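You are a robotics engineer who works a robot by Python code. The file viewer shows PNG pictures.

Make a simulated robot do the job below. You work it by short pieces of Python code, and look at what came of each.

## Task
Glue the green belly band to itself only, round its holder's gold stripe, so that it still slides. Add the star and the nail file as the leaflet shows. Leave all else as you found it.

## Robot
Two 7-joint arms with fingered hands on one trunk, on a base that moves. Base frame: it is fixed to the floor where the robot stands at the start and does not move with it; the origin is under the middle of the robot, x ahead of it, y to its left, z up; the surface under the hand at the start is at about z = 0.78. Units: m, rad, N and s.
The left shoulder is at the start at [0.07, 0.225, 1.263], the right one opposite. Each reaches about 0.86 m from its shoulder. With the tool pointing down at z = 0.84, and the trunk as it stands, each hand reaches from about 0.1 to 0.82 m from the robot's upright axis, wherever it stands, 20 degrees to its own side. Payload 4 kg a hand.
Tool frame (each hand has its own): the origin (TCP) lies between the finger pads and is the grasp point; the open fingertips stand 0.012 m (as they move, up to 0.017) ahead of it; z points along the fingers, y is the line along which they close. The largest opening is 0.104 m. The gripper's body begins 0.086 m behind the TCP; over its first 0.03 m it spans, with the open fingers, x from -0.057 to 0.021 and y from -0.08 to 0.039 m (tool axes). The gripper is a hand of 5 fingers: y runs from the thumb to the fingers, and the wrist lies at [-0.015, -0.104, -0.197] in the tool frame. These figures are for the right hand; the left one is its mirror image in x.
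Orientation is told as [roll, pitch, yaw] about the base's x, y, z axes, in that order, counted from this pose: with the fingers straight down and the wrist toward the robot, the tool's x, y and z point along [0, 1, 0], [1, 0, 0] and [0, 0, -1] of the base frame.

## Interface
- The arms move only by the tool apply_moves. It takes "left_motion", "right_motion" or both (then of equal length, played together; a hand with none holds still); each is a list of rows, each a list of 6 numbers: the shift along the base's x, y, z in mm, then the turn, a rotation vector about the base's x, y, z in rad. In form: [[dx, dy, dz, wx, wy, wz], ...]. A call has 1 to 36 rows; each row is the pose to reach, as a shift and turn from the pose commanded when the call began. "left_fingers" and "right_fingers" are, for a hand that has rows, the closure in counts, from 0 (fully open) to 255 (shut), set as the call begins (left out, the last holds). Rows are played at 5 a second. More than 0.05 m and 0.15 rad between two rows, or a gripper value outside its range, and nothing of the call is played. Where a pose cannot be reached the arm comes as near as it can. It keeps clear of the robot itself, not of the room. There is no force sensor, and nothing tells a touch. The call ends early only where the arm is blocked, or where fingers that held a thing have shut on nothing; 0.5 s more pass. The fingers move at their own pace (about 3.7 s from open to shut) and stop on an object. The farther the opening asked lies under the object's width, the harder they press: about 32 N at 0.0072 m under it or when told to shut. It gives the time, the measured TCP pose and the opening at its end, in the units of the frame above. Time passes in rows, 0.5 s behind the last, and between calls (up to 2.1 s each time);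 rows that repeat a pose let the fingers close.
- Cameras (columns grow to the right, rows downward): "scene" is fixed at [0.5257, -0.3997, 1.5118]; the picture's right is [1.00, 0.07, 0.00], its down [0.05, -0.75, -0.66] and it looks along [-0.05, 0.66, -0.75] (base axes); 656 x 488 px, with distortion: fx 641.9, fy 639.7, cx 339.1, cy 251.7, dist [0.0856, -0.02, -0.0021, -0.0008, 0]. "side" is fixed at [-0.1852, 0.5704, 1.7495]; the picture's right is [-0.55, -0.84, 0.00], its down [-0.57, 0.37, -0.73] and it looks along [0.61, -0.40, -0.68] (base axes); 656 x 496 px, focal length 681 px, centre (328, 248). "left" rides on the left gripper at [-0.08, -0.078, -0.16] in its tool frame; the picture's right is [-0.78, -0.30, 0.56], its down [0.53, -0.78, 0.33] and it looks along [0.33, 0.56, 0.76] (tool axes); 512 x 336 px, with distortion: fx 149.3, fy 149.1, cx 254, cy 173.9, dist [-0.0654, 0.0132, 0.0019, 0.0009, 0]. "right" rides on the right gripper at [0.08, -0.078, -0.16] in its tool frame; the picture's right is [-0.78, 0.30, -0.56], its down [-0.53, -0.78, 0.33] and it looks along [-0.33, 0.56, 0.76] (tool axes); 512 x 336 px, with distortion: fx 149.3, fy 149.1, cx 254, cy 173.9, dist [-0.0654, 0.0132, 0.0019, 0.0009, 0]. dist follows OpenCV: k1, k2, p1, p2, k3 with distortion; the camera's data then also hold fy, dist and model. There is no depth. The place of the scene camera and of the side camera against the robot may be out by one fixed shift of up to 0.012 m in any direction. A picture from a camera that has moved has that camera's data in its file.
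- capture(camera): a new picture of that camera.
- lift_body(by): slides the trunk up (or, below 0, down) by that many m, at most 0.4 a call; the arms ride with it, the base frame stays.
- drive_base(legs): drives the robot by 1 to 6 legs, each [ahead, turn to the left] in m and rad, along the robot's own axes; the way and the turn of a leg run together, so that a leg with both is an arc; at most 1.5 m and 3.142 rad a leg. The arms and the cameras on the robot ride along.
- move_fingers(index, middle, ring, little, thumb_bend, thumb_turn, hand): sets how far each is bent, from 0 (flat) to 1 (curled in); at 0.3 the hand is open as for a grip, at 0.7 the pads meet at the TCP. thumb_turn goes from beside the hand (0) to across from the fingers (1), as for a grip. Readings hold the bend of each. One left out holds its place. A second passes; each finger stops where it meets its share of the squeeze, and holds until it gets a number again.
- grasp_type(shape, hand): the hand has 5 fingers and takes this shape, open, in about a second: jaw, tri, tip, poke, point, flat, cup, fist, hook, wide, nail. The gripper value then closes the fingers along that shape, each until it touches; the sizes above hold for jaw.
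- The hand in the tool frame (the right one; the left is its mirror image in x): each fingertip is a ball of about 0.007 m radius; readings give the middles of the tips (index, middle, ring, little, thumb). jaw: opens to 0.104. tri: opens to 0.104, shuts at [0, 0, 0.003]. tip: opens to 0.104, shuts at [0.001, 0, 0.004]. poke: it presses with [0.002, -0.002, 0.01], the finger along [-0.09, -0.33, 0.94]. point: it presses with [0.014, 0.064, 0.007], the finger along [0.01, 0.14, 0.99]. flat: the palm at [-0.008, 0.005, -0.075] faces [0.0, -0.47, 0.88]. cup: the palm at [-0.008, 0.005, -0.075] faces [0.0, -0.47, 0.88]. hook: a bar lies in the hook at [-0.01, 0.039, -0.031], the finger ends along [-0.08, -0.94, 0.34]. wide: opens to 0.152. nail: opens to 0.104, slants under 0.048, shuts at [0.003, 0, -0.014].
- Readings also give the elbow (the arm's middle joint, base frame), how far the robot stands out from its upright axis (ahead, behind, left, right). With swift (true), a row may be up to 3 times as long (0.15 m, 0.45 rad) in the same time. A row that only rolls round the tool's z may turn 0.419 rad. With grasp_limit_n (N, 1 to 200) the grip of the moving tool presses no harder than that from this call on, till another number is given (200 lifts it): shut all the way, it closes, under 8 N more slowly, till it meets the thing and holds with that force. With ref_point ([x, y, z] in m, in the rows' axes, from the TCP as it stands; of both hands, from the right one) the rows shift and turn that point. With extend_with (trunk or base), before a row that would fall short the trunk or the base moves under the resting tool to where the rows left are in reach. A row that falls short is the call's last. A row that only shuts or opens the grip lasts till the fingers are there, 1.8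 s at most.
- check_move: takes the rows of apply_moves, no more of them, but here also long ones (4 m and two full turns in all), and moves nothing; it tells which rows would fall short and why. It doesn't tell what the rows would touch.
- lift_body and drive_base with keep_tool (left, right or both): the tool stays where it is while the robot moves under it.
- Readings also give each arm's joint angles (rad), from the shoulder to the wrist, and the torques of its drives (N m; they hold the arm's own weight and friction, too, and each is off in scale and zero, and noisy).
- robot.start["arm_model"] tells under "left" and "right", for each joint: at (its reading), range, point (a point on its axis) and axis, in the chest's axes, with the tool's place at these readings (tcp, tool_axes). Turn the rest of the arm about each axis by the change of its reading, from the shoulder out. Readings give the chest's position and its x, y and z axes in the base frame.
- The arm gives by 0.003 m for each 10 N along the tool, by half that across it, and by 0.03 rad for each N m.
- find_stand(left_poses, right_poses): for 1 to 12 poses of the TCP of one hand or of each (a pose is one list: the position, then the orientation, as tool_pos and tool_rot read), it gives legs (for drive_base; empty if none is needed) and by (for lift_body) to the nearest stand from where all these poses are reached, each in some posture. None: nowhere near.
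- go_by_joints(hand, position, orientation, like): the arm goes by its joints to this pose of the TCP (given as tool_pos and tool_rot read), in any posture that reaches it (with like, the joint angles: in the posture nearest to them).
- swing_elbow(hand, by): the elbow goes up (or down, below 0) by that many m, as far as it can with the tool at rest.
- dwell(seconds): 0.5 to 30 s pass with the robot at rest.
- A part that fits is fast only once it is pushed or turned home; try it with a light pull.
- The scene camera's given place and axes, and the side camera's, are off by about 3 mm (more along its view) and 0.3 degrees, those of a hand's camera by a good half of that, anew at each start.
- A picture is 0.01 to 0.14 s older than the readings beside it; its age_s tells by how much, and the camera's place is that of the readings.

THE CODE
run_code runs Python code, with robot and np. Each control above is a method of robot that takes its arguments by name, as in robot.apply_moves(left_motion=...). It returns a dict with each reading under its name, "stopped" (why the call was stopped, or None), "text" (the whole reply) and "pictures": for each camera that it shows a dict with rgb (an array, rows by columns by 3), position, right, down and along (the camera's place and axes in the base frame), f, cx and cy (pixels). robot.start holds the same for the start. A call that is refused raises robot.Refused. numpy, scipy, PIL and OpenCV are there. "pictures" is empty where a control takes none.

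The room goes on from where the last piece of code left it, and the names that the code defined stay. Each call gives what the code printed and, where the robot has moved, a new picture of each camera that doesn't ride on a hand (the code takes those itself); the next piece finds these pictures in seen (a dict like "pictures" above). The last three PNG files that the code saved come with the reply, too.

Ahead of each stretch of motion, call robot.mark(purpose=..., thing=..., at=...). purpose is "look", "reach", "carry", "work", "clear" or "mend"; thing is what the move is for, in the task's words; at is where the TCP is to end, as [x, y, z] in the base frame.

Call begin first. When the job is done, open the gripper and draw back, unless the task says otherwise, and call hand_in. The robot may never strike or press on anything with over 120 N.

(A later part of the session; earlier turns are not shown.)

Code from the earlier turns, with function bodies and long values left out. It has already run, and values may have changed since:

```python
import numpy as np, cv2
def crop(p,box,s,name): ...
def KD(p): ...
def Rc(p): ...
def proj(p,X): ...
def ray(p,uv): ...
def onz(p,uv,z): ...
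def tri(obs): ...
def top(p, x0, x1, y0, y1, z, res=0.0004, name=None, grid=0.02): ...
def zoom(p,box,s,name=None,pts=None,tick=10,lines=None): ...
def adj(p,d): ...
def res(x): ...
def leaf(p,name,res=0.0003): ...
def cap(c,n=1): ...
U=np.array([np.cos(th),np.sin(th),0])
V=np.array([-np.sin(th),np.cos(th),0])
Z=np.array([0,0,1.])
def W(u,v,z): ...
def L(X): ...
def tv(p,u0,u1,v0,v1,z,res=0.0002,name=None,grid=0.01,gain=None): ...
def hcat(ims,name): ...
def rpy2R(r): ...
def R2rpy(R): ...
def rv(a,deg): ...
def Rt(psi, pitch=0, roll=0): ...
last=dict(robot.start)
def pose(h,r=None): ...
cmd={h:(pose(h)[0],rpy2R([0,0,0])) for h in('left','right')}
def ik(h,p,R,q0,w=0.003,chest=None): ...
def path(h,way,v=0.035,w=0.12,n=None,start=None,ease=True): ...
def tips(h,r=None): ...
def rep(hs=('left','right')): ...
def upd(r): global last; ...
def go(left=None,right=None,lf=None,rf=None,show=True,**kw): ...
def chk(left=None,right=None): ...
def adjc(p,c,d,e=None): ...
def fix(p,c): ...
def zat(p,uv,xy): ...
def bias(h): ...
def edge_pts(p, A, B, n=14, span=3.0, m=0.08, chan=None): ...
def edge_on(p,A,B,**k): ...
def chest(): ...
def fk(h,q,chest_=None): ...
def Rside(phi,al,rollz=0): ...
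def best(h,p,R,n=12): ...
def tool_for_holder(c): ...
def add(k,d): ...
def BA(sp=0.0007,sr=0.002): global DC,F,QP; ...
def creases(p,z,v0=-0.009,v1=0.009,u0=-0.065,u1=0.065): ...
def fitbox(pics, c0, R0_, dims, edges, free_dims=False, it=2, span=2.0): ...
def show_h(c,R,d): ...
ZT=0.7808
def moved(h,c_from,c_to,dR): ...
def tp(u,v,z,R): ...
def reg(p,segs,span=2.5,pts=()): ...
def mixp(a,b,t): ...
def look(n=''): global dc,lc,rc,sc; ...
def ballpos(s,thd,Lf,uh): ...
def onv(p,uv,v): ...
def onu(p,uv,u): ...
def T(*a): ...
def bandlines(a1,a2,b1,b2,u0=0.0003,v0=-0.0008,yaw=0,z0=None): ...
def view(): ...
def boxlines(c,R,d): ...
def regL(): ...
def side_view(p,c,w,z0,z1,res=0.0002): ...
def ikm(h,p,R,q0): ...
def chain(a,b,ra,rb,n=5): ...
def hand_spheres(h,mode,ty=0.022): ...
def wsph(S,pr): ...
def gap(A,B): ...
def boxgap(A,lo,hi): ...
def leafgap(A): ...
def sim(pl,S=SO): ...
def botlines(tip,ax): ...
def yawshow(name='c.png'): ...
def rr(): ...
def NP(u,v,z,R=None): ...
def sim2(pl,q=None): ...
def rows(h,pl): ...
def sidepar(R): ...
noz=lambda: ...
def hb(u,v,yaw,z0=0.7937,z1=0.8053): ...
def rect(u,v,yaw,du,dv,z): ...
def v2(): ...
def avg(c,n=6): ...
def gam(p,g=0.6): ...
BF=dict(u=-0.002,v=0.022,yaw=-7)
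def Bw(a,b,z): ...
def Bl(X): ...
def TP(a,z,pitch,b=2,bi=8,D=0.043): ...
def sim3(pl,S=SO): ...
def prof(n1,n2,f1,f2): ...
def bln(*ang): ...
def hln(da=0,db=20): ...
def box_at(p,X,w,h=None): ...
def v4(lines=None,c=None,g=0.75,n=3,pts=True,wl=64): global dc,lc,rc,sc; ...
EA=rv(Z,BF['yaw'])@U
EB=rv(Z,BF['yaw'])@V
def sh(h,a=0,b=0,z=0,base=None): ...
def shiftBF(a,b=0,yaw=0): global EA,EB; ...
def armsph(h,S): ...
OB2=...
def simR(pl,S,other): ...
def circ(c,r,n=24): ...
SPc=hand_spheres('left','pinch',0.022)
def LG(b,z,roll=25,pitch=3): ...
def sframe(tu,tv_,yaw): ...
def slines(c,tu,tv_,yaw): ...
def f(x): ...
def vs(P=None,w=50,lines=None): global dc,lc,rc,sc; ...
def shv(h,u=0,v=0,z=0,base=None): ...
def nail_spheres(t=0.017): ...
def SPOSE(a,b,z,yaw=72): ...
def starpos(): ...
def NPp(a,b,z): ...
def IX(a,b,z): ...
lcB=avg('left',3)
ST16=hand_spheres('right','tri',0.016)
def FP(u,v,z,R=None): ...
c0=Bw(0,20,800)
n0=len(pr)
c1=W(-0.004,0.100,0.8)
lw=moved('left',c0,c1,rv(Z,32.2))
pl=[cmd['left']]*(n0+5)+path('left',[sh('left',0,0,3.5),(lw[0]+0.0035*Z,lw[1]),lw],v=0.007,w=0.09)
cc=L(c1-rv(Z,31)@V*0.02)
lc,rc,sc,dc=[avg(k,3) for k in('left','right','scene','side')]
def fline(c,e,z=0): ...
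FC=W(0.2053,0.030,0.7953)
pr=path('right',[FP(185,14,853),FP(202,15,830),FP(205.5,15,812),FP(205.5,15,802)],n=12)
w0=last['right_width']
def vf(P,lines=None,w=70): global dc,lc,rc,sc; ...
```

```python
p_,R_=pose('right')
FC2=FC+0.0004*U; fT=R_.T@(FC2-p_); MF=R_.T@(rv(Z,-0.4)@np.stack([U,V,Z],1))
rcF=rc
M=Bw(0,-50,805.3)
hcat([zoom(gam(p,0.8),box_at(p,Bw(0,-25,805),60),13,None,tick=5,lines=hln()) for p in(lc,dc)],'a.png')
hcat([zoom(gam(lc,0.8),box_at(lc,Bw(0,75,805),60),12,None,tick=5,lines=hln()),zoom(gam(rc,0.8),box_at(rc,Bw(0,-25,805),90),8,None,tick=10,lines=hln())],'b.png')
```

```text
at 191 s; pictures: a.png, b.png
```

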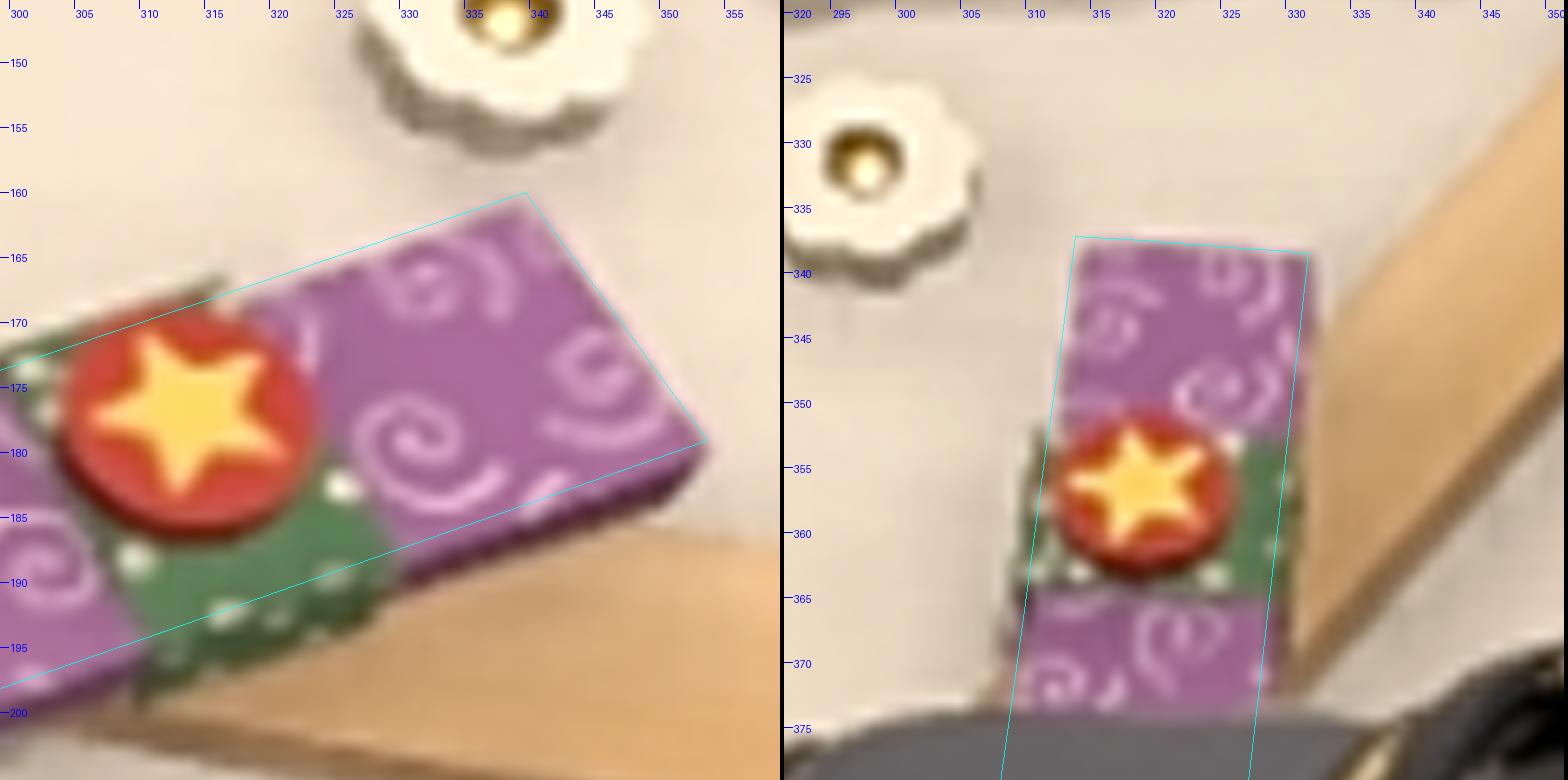

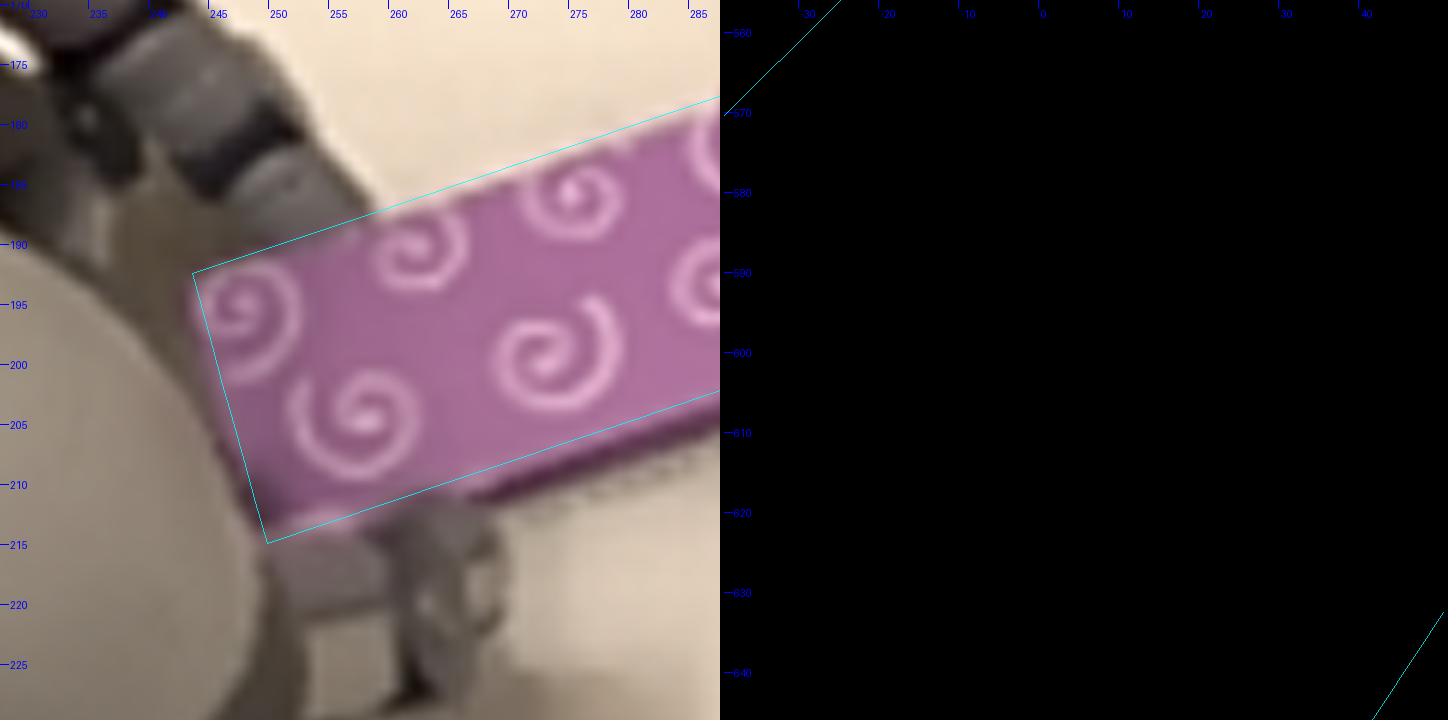

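```python
shiftBF(-0.9,0.3)
def FPOSE(a,bt,zt,yaw=0,pitch=0,roll=0):
    # pitch>0: tip lower than the tail
    Rw=rv(Z,yaw)@rv(EA,-pitch)@rv(EB,roll)@np.stack([EA,EB,Z],1); Rm=Rw@MF.T
    c=Bw(a,bt,zt)-0.075*Rw[:,1]
    return c-Rm@fT,Rm
def filepose():
    p,R=pose('right'); return p+R@fT,R@MF
Hp=FPOSE(0,-60,803.5)
pr=path('right',[shv('right',-1,0,12),shv('right',-18,-4,30),FPOSE(28,-72,822,-8),Hp],v=0.02,w=0.1)
SF=np.array([np.r_[fT+MF[:,1]*s-0.0016*MF[:,2],0.002] for s in np.linspace(-0.075,0.075,16)])
SLA=armsph('left',SPc)
for p,R in pr:
    A=wsph(ST16,(p,R)); F_=wsph(SF,(p,R)); print(np.round(L(p)*1000),np.round(Bl(F_[-1,:3])),np.round(L(F_[0,:3])*1000),gap(A,SLA)[0],leafgap(A),[float(boxgap(np.vstack([A,F_]),*OB2[k])) for k in('star','flower','bead')])
robot.mark(purpose='carry',thing='nail file',at=[float(x) for x in Hp[0]])
go(right=pr)
c,Rw=filepose(); print(Bl(c+0.075*Rw[:,1]),Bl(c-0.075*Rw[:,1]))
vf(Bw(0,-60,801),fline(c,Rw[:,1])+hln(),w=80)
hcat([zoom(gam(p,0.7),(175,145,275,225),8,None,tick=10) for p in(rcF,rc)],'c.png')
```

```text
[207.  17. 804.] [185. -86. 800.] [207. -46. 800.] 142.0 12.6 [99.6, 74.8, 87.1]
[205.  16. 814.] [184. -85. 810.] [206. -46. 810.] 141.5 18.8 [98.9, 79.7, 87.1]
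[193.  14. 829.] [172. -81. 825.] [193. -48. 825.] 133.9 37.1 [91.0, 75.8, 79.3]
[179.   8. 830.] [153. -77. 826.] [183. -54. 826.] 130.0 49.2 [80.3, 66.1, 69.5]
[164.  -3. 830.] [130. -76. 826.] [172. -65. 825.] 116.1 61.7 [66.4, 59.1, 59.2]
[148. -16. 829.] [104. -76. 825.] [160. -77. 825.] 102.7 75.0 [50.7, 46.2, 47.4]
[132. -29. 828.] [ 77. -77. 824.] [148. -89. 824.] 94.0 88.4 [36.2, 33.2, 35.5]
[117. -40. 827.] [ 53. -77. 823.] [137. -98. 823.] 89.9 101.2 [26.0, 30.6, 27.6]
[103. -46. 825.] [ 32. -73. 821.] [ 127. -103.  821.] 88.0 112.0 [21.9, 28.9, 24.7]
[ 90. -46. 818.] [ 14. -67. 814.] [ 119. -101.  814.] 87.7 117.2 [17.7, 25.9, 19.0]
[ 83. -45. 809.] [  3. -62. 805.] [115. -98. 805.] 89.0 117.9 [15.9, 26.5, 10.8]
[ 81. -45. 806.] [  0. -60. 802.] [114. -97. 802.] 89.6 118.2 [16.7, 27.7, 7.9]
t 194.4 stopped None chest [0.0008, -0.0001, 1.2615]
right uvz [ 79.  -45.  804.1] err mm [-1.6 -0.2 -1.9] rot err [ 0.    -0.001 -0.001] w 0.0172 tri [0.64, 0.65, 1.0, 1.0, 0.63, 1.0]
  q [0.658, 0.634, -1.127, 1.634, 0.576, -0.824, 0.461] tau [9.94, 2.27, 7.33, 3.28, -0.13, 0.76, 0.05] elbow [0.376, -0.291, 1.052]
  tips [[0.0079, 0.0151, 0.0038], [-0.008, 0.0139, 0.0044], [-0.025, -0.0053, -0.0651], [-0.0375, -0.0047, -0.0703], [0.0001, -0.0158, 0.0025]]
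[ -1.4009 -59.376  801.514 ] [  -1.5604 -209.3758  801.6626]
at 194 s; pictures: scene, side, a.png, b.png, c.png
```

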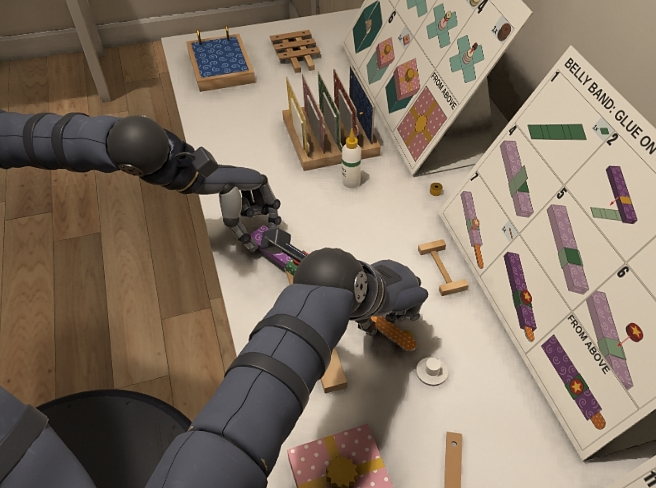

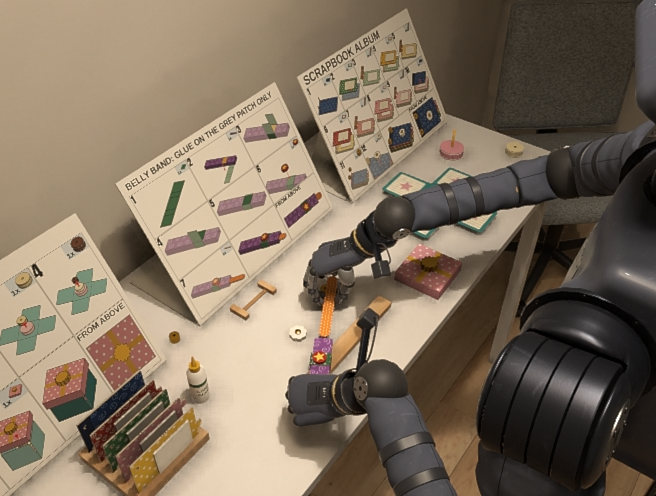

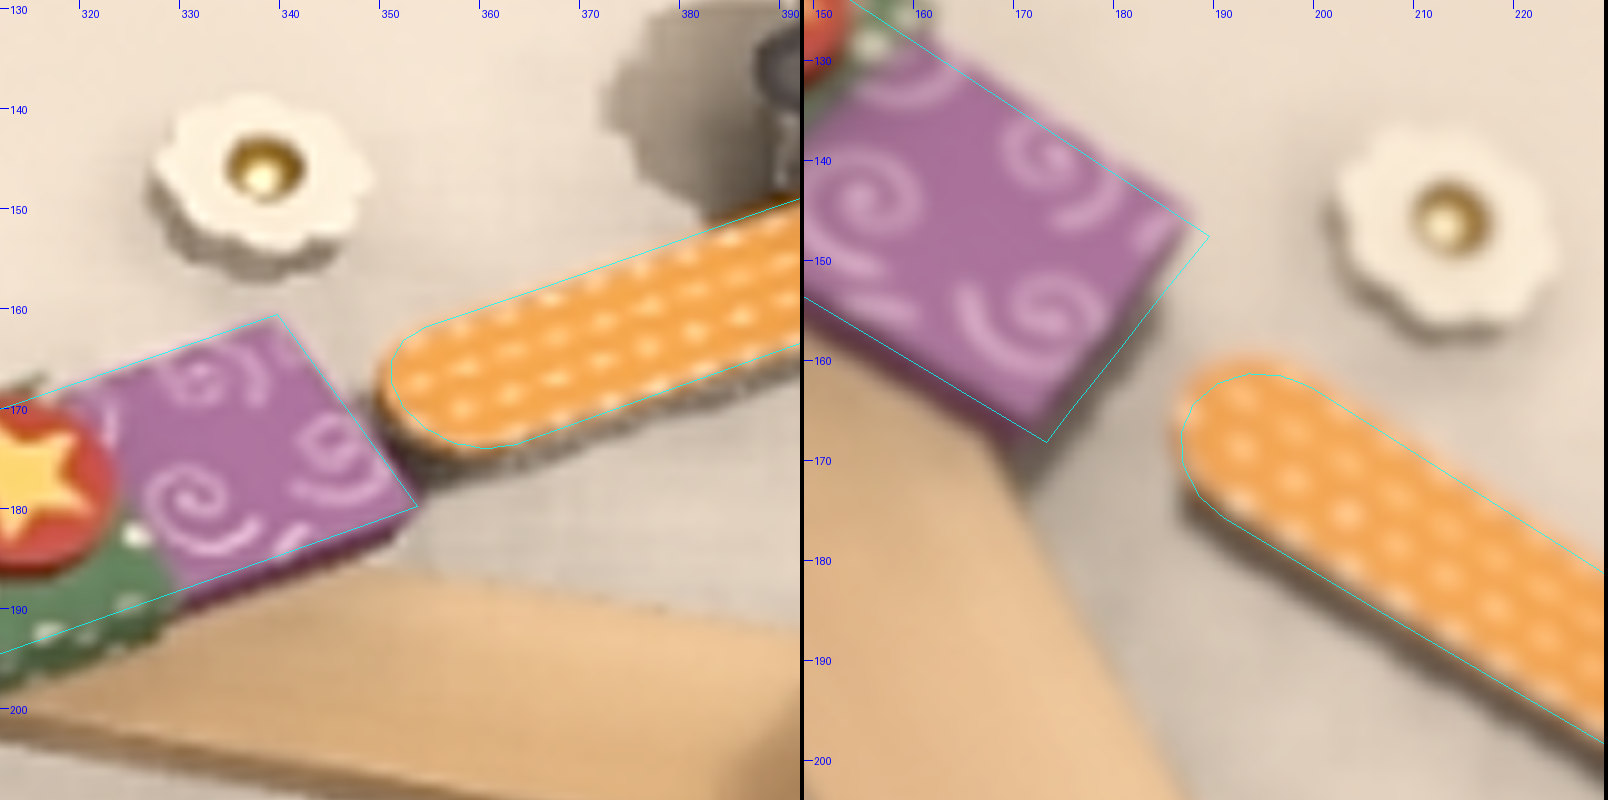

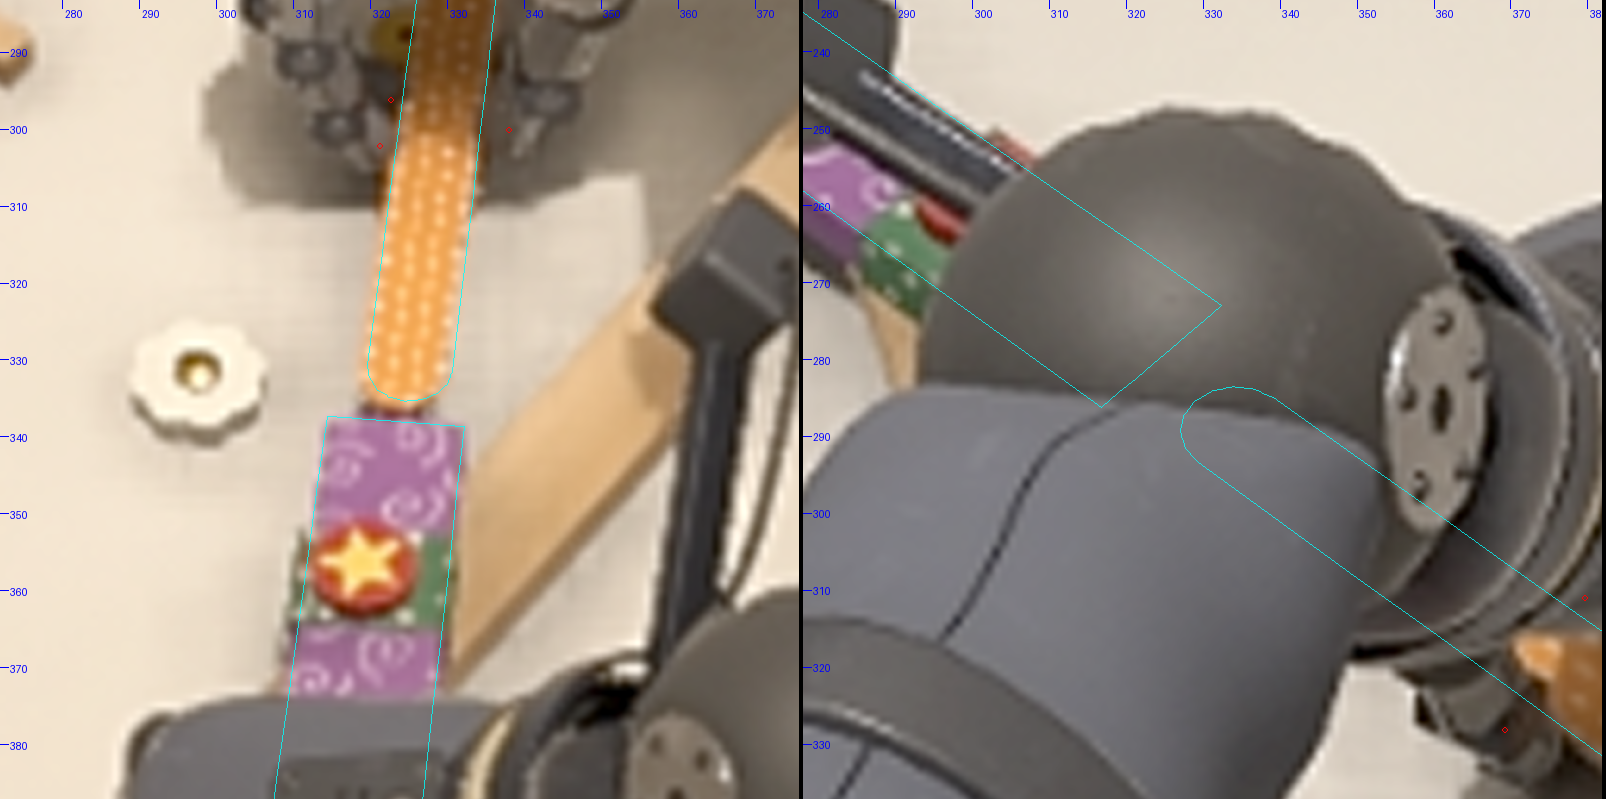

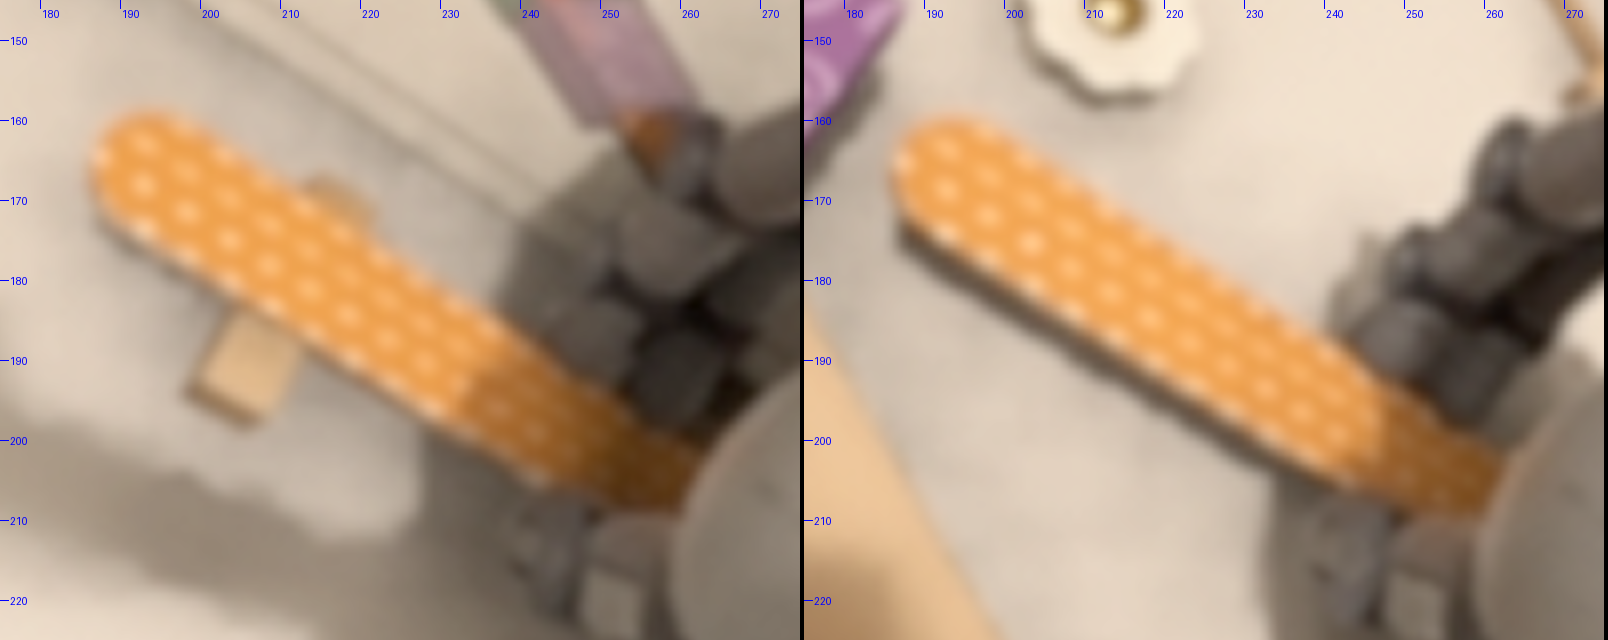

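```python
print(BF)
print(cmd['right'], pose('right'))
c,Rw=filepose(); print(Bl(c), Bl(c+Rw[:,1]*0.075), Bl(c-Rw[:,1]*0.075))
```

```text
{'u': np.float64(0.005374799505096165), 'v': np.float64(0.08265026990874934), 'yaw': 31}
(array([0.5449, 0.0924, 0.806 ]), array([[-0.7926,  0.6095,  0.0185],
       [ 0.6098,  0.7922,  0.0224],
       [-0.001 ,  0.029 , -0.9996]])) (array([0.5435, 0.0916, 0.8041]), array([[-0.7919,  0.6103,  0.0199],
       [ 0.6106,  0.7916,  0.0225],
       [-0.002 ,  0.03  , -0.9995]]))
[  -1.4806 -134.3759  801.5883] [ -1.4009 -59.376  801.514 ] [  -1.5604 -209.3758  801.6626]
at 194 s; pictures: none, as the robot has not moved
```

```python
c,Rw=filepose()
vf(Bw(0,-52,801),lines=hln()+fline(c,Rw[:,1]),w=70)
```

```text
at 194 s; pictures: a.png, b.png
```

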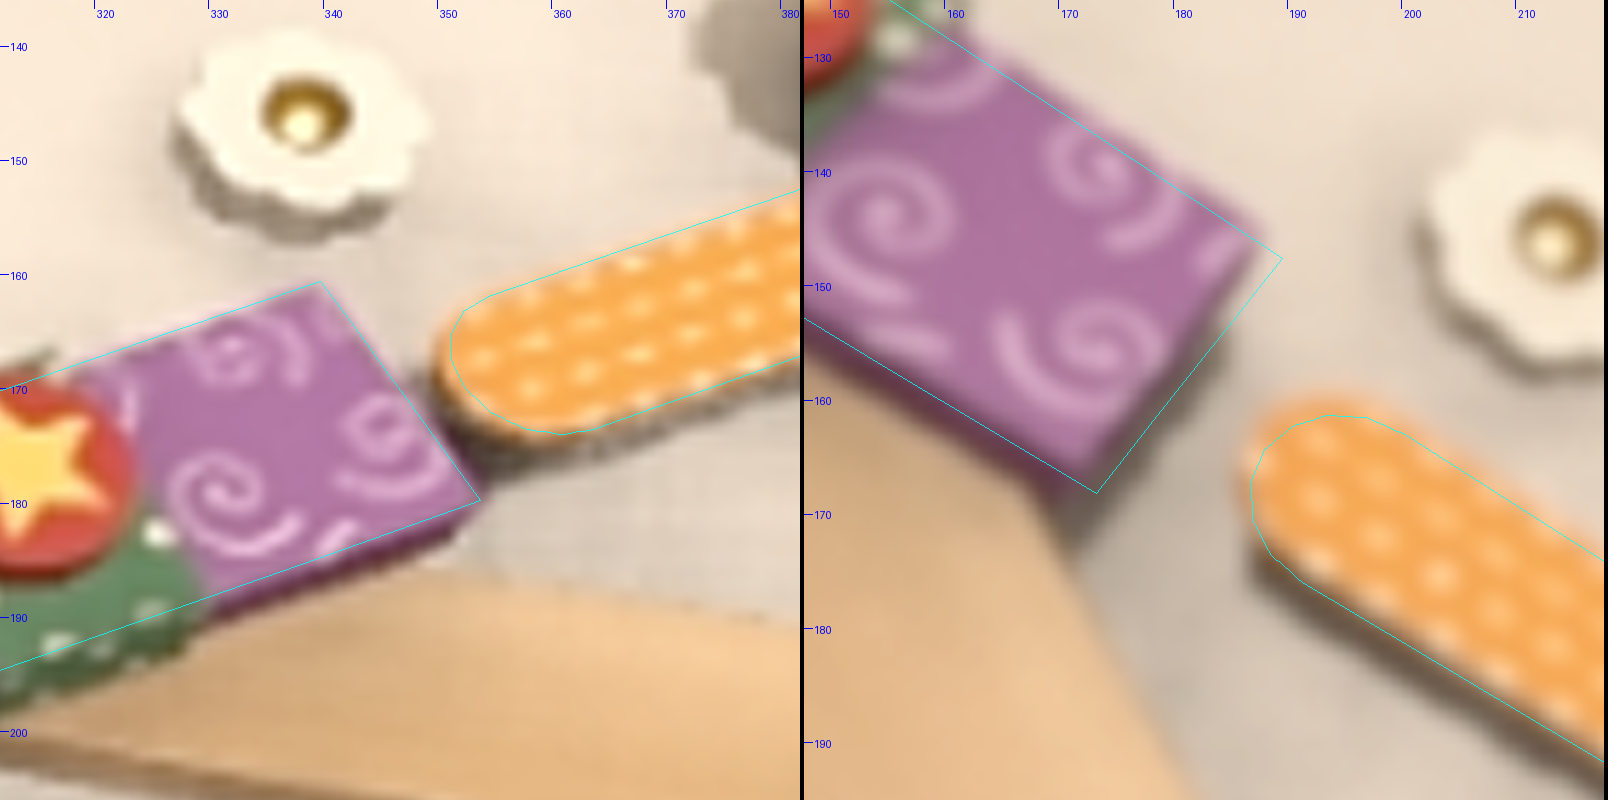

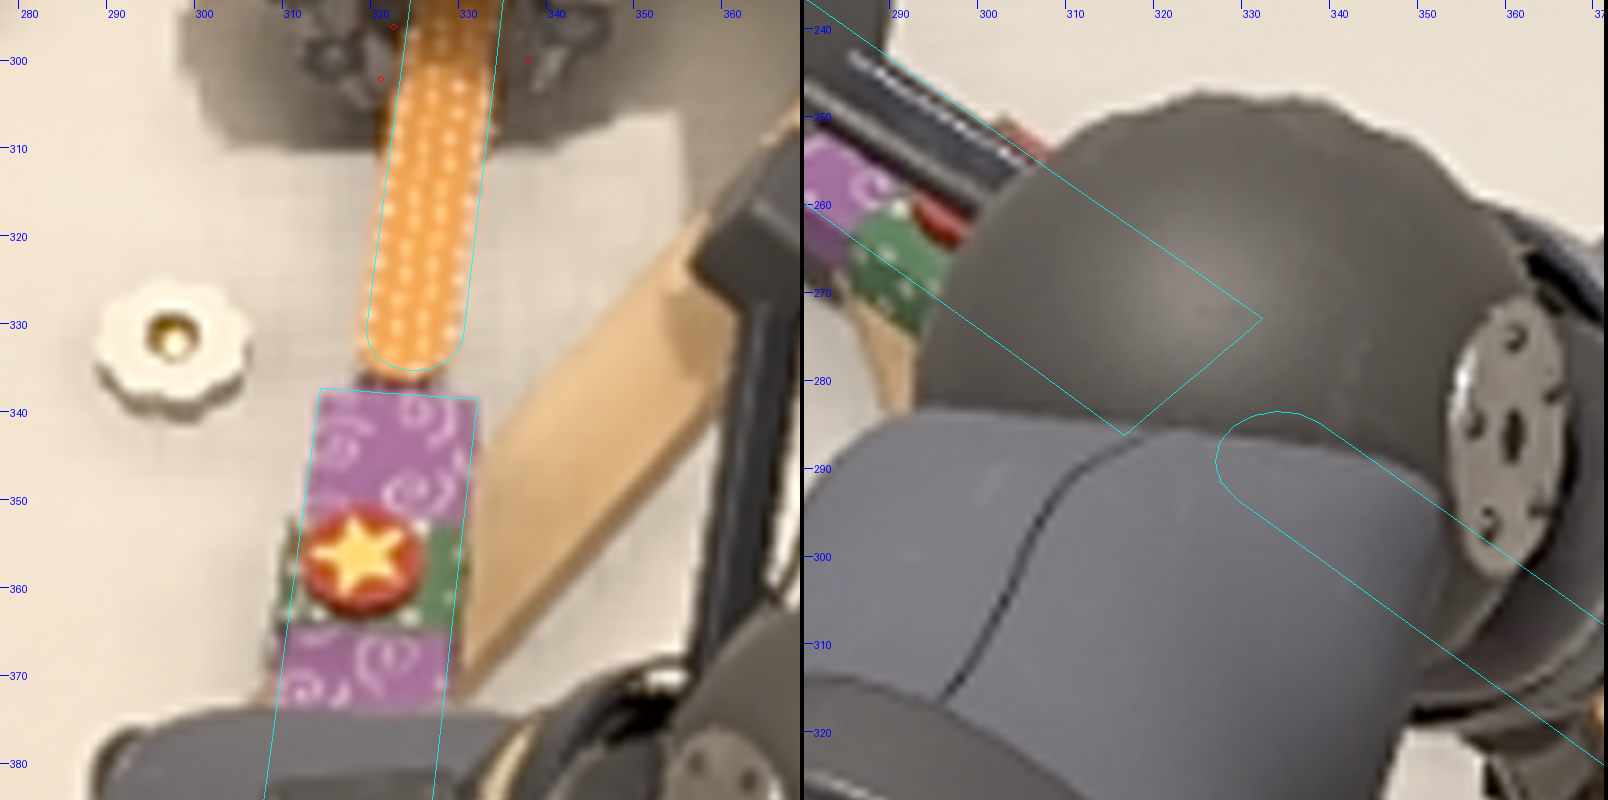

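```python
tgt=FPOSE(0.6,-39,803.3)
robot.mark(purpose='carry',thing='nail file',at=[float(x) for x in FPOSE(0.6,15,803.3)[0]])
l0=pose('left'); lc0=lc; rc0=rc
r=go(right=path('right',[FPOSE(0.6,-54,803.3),tgt],v=0.003))
c,Rw=filepose(); print(Bl(c+Rw[:,1]*0.075), Bl(c-Rw[:,1]*0.075), (pose('left')[0]-l0[0])*1000)
vf(Bw(0,-52,801),lines=hln()+fline(c,Rw[:,1]),w=70)
```

```text
t 196.7 stopped None chest [0.0007, -0.0001, 1.2615]
right uvz [ 69.1 -27.4 805. ] err mm [-1.2 -1.  -0.8] rot err [-0.002 -0.005 -0.002] w 0.0167 tri [0.65, 0.64, 1.0, 1.0, 0.63, 1.0]
  q [0.639, 0.606, -1.126, 1.663, 0.518, -0.86, 0.504] tau [8.94, 0.1, 6.13, 4.71, 0.26, 0.99, 0.26] elbow [0.3715, -0.2805, 1.0399]
  tips [[0.0082, 0.0126, 0.0037], [-0.0092, 0.0155, 0.0051], [-0.0249, -0.0041, -0.0659], [-0.0368, -0.0043, -0.0711], [-0.0005, -0.0166, 0.0032]]
[ -0.6973 -39.2317 802.0624] [  -1.0248 -189.2295  802.8107] [-1.2  1.9 -1.9]
at 197 s; pictures: scene, side, a.png, b.png
```

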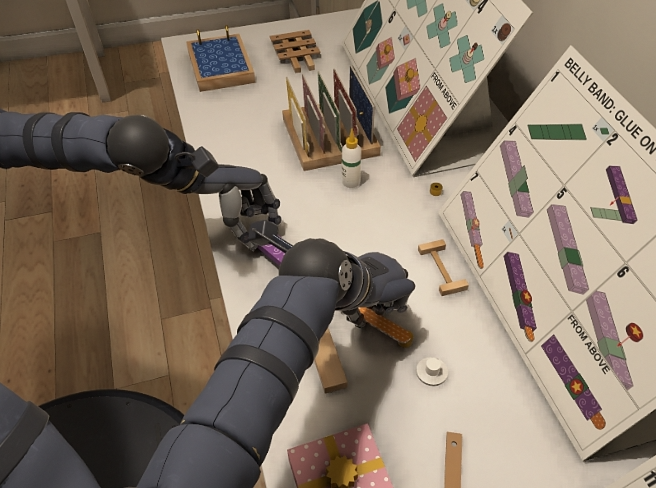

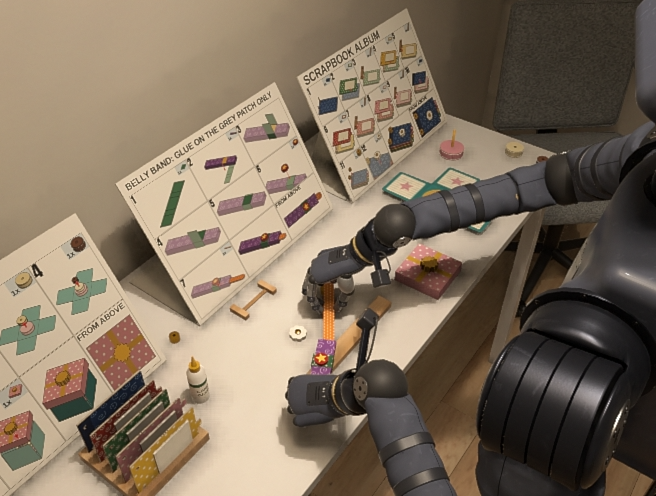

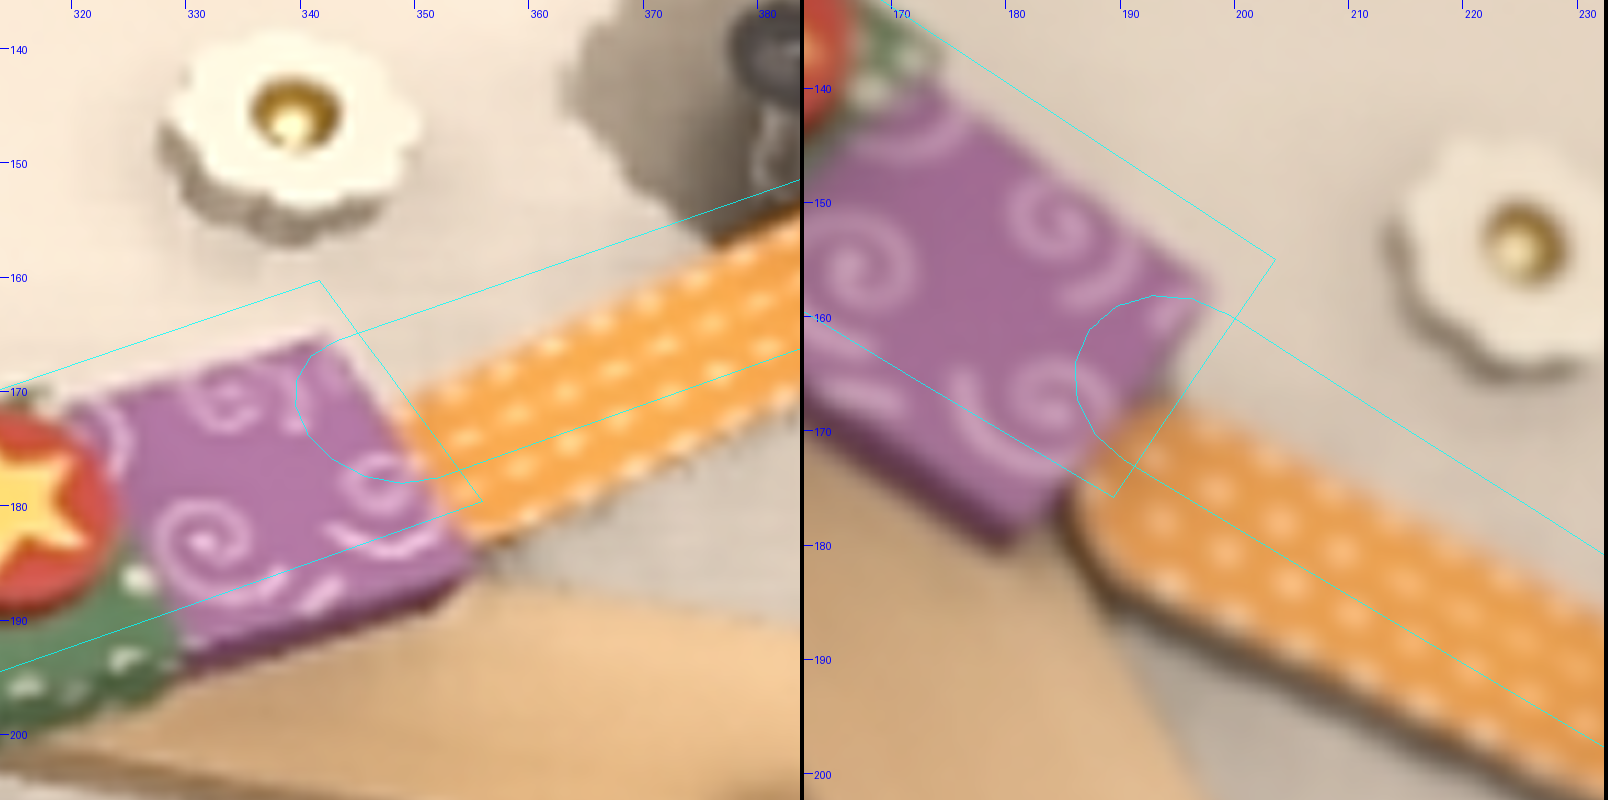

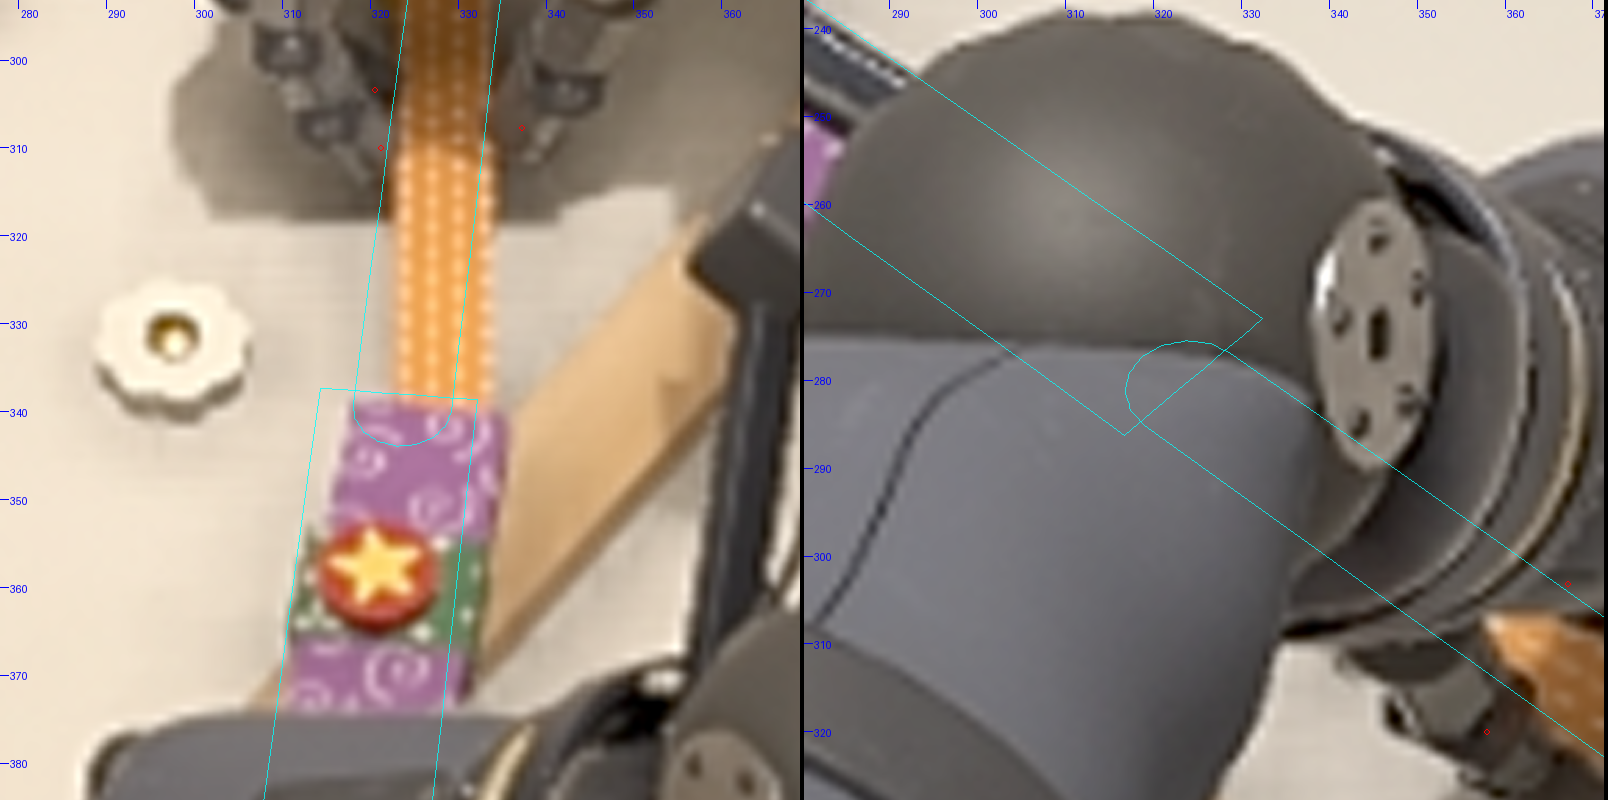

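```python
lc,rc,dc=[avg(k,8) for k in('left','right','side')]
P=Bw(-6,-50,801)
hcat([zoom(gam(p,0.6),box_at(p,P,36),800/36,None,tick=2) for p in(lc,rc)],'a.png')
hcat([zoom(gam(p,0.6),box_at(p,Bw(0,-110,801),150),800/150,None,tick=10,lines=fline(c,Rw[:,1])) for p in(lc,rc)],'b.png')
hcat([zoom(gam(p,0.6),box_at(p,Bw(0,20,801),170),800/170,None,tick=10,lines=hln()) for p in(lc,rc)],'c.png')
rep(['left'])
```

```text
t 196.7 stopped None chest [0.0007, -0.0001, 1.2615]
left uvz [-35.1 149.4 805.5] err mm [-0.1  1.  -0.6] rot err [-0.001 -0.002 -0.001] w 0.0273 tip [0.58, 1.0, 1.0, 1.0, 0.6, 1.0]
  q [-0.147, 0.222, -0.553, 2.021, -0.323, -1.194, 1.367] tau [5.36, -2.08, -0.57, 6.74, -0.24, 1.04, 0.02] elbow [-0.0663, 0.2826, 0.9399]
  tips [[0.0004, 0.0219, 0.0041], [0.0095, -0.0019, -0.0587], [0.0249, -0.0053, -0.0657], [0.0366, -0.0068, -0.07], [0.0014, -0.02, 0.0033]]
at 197 s; pictures: a.png, b.png, c.png
```

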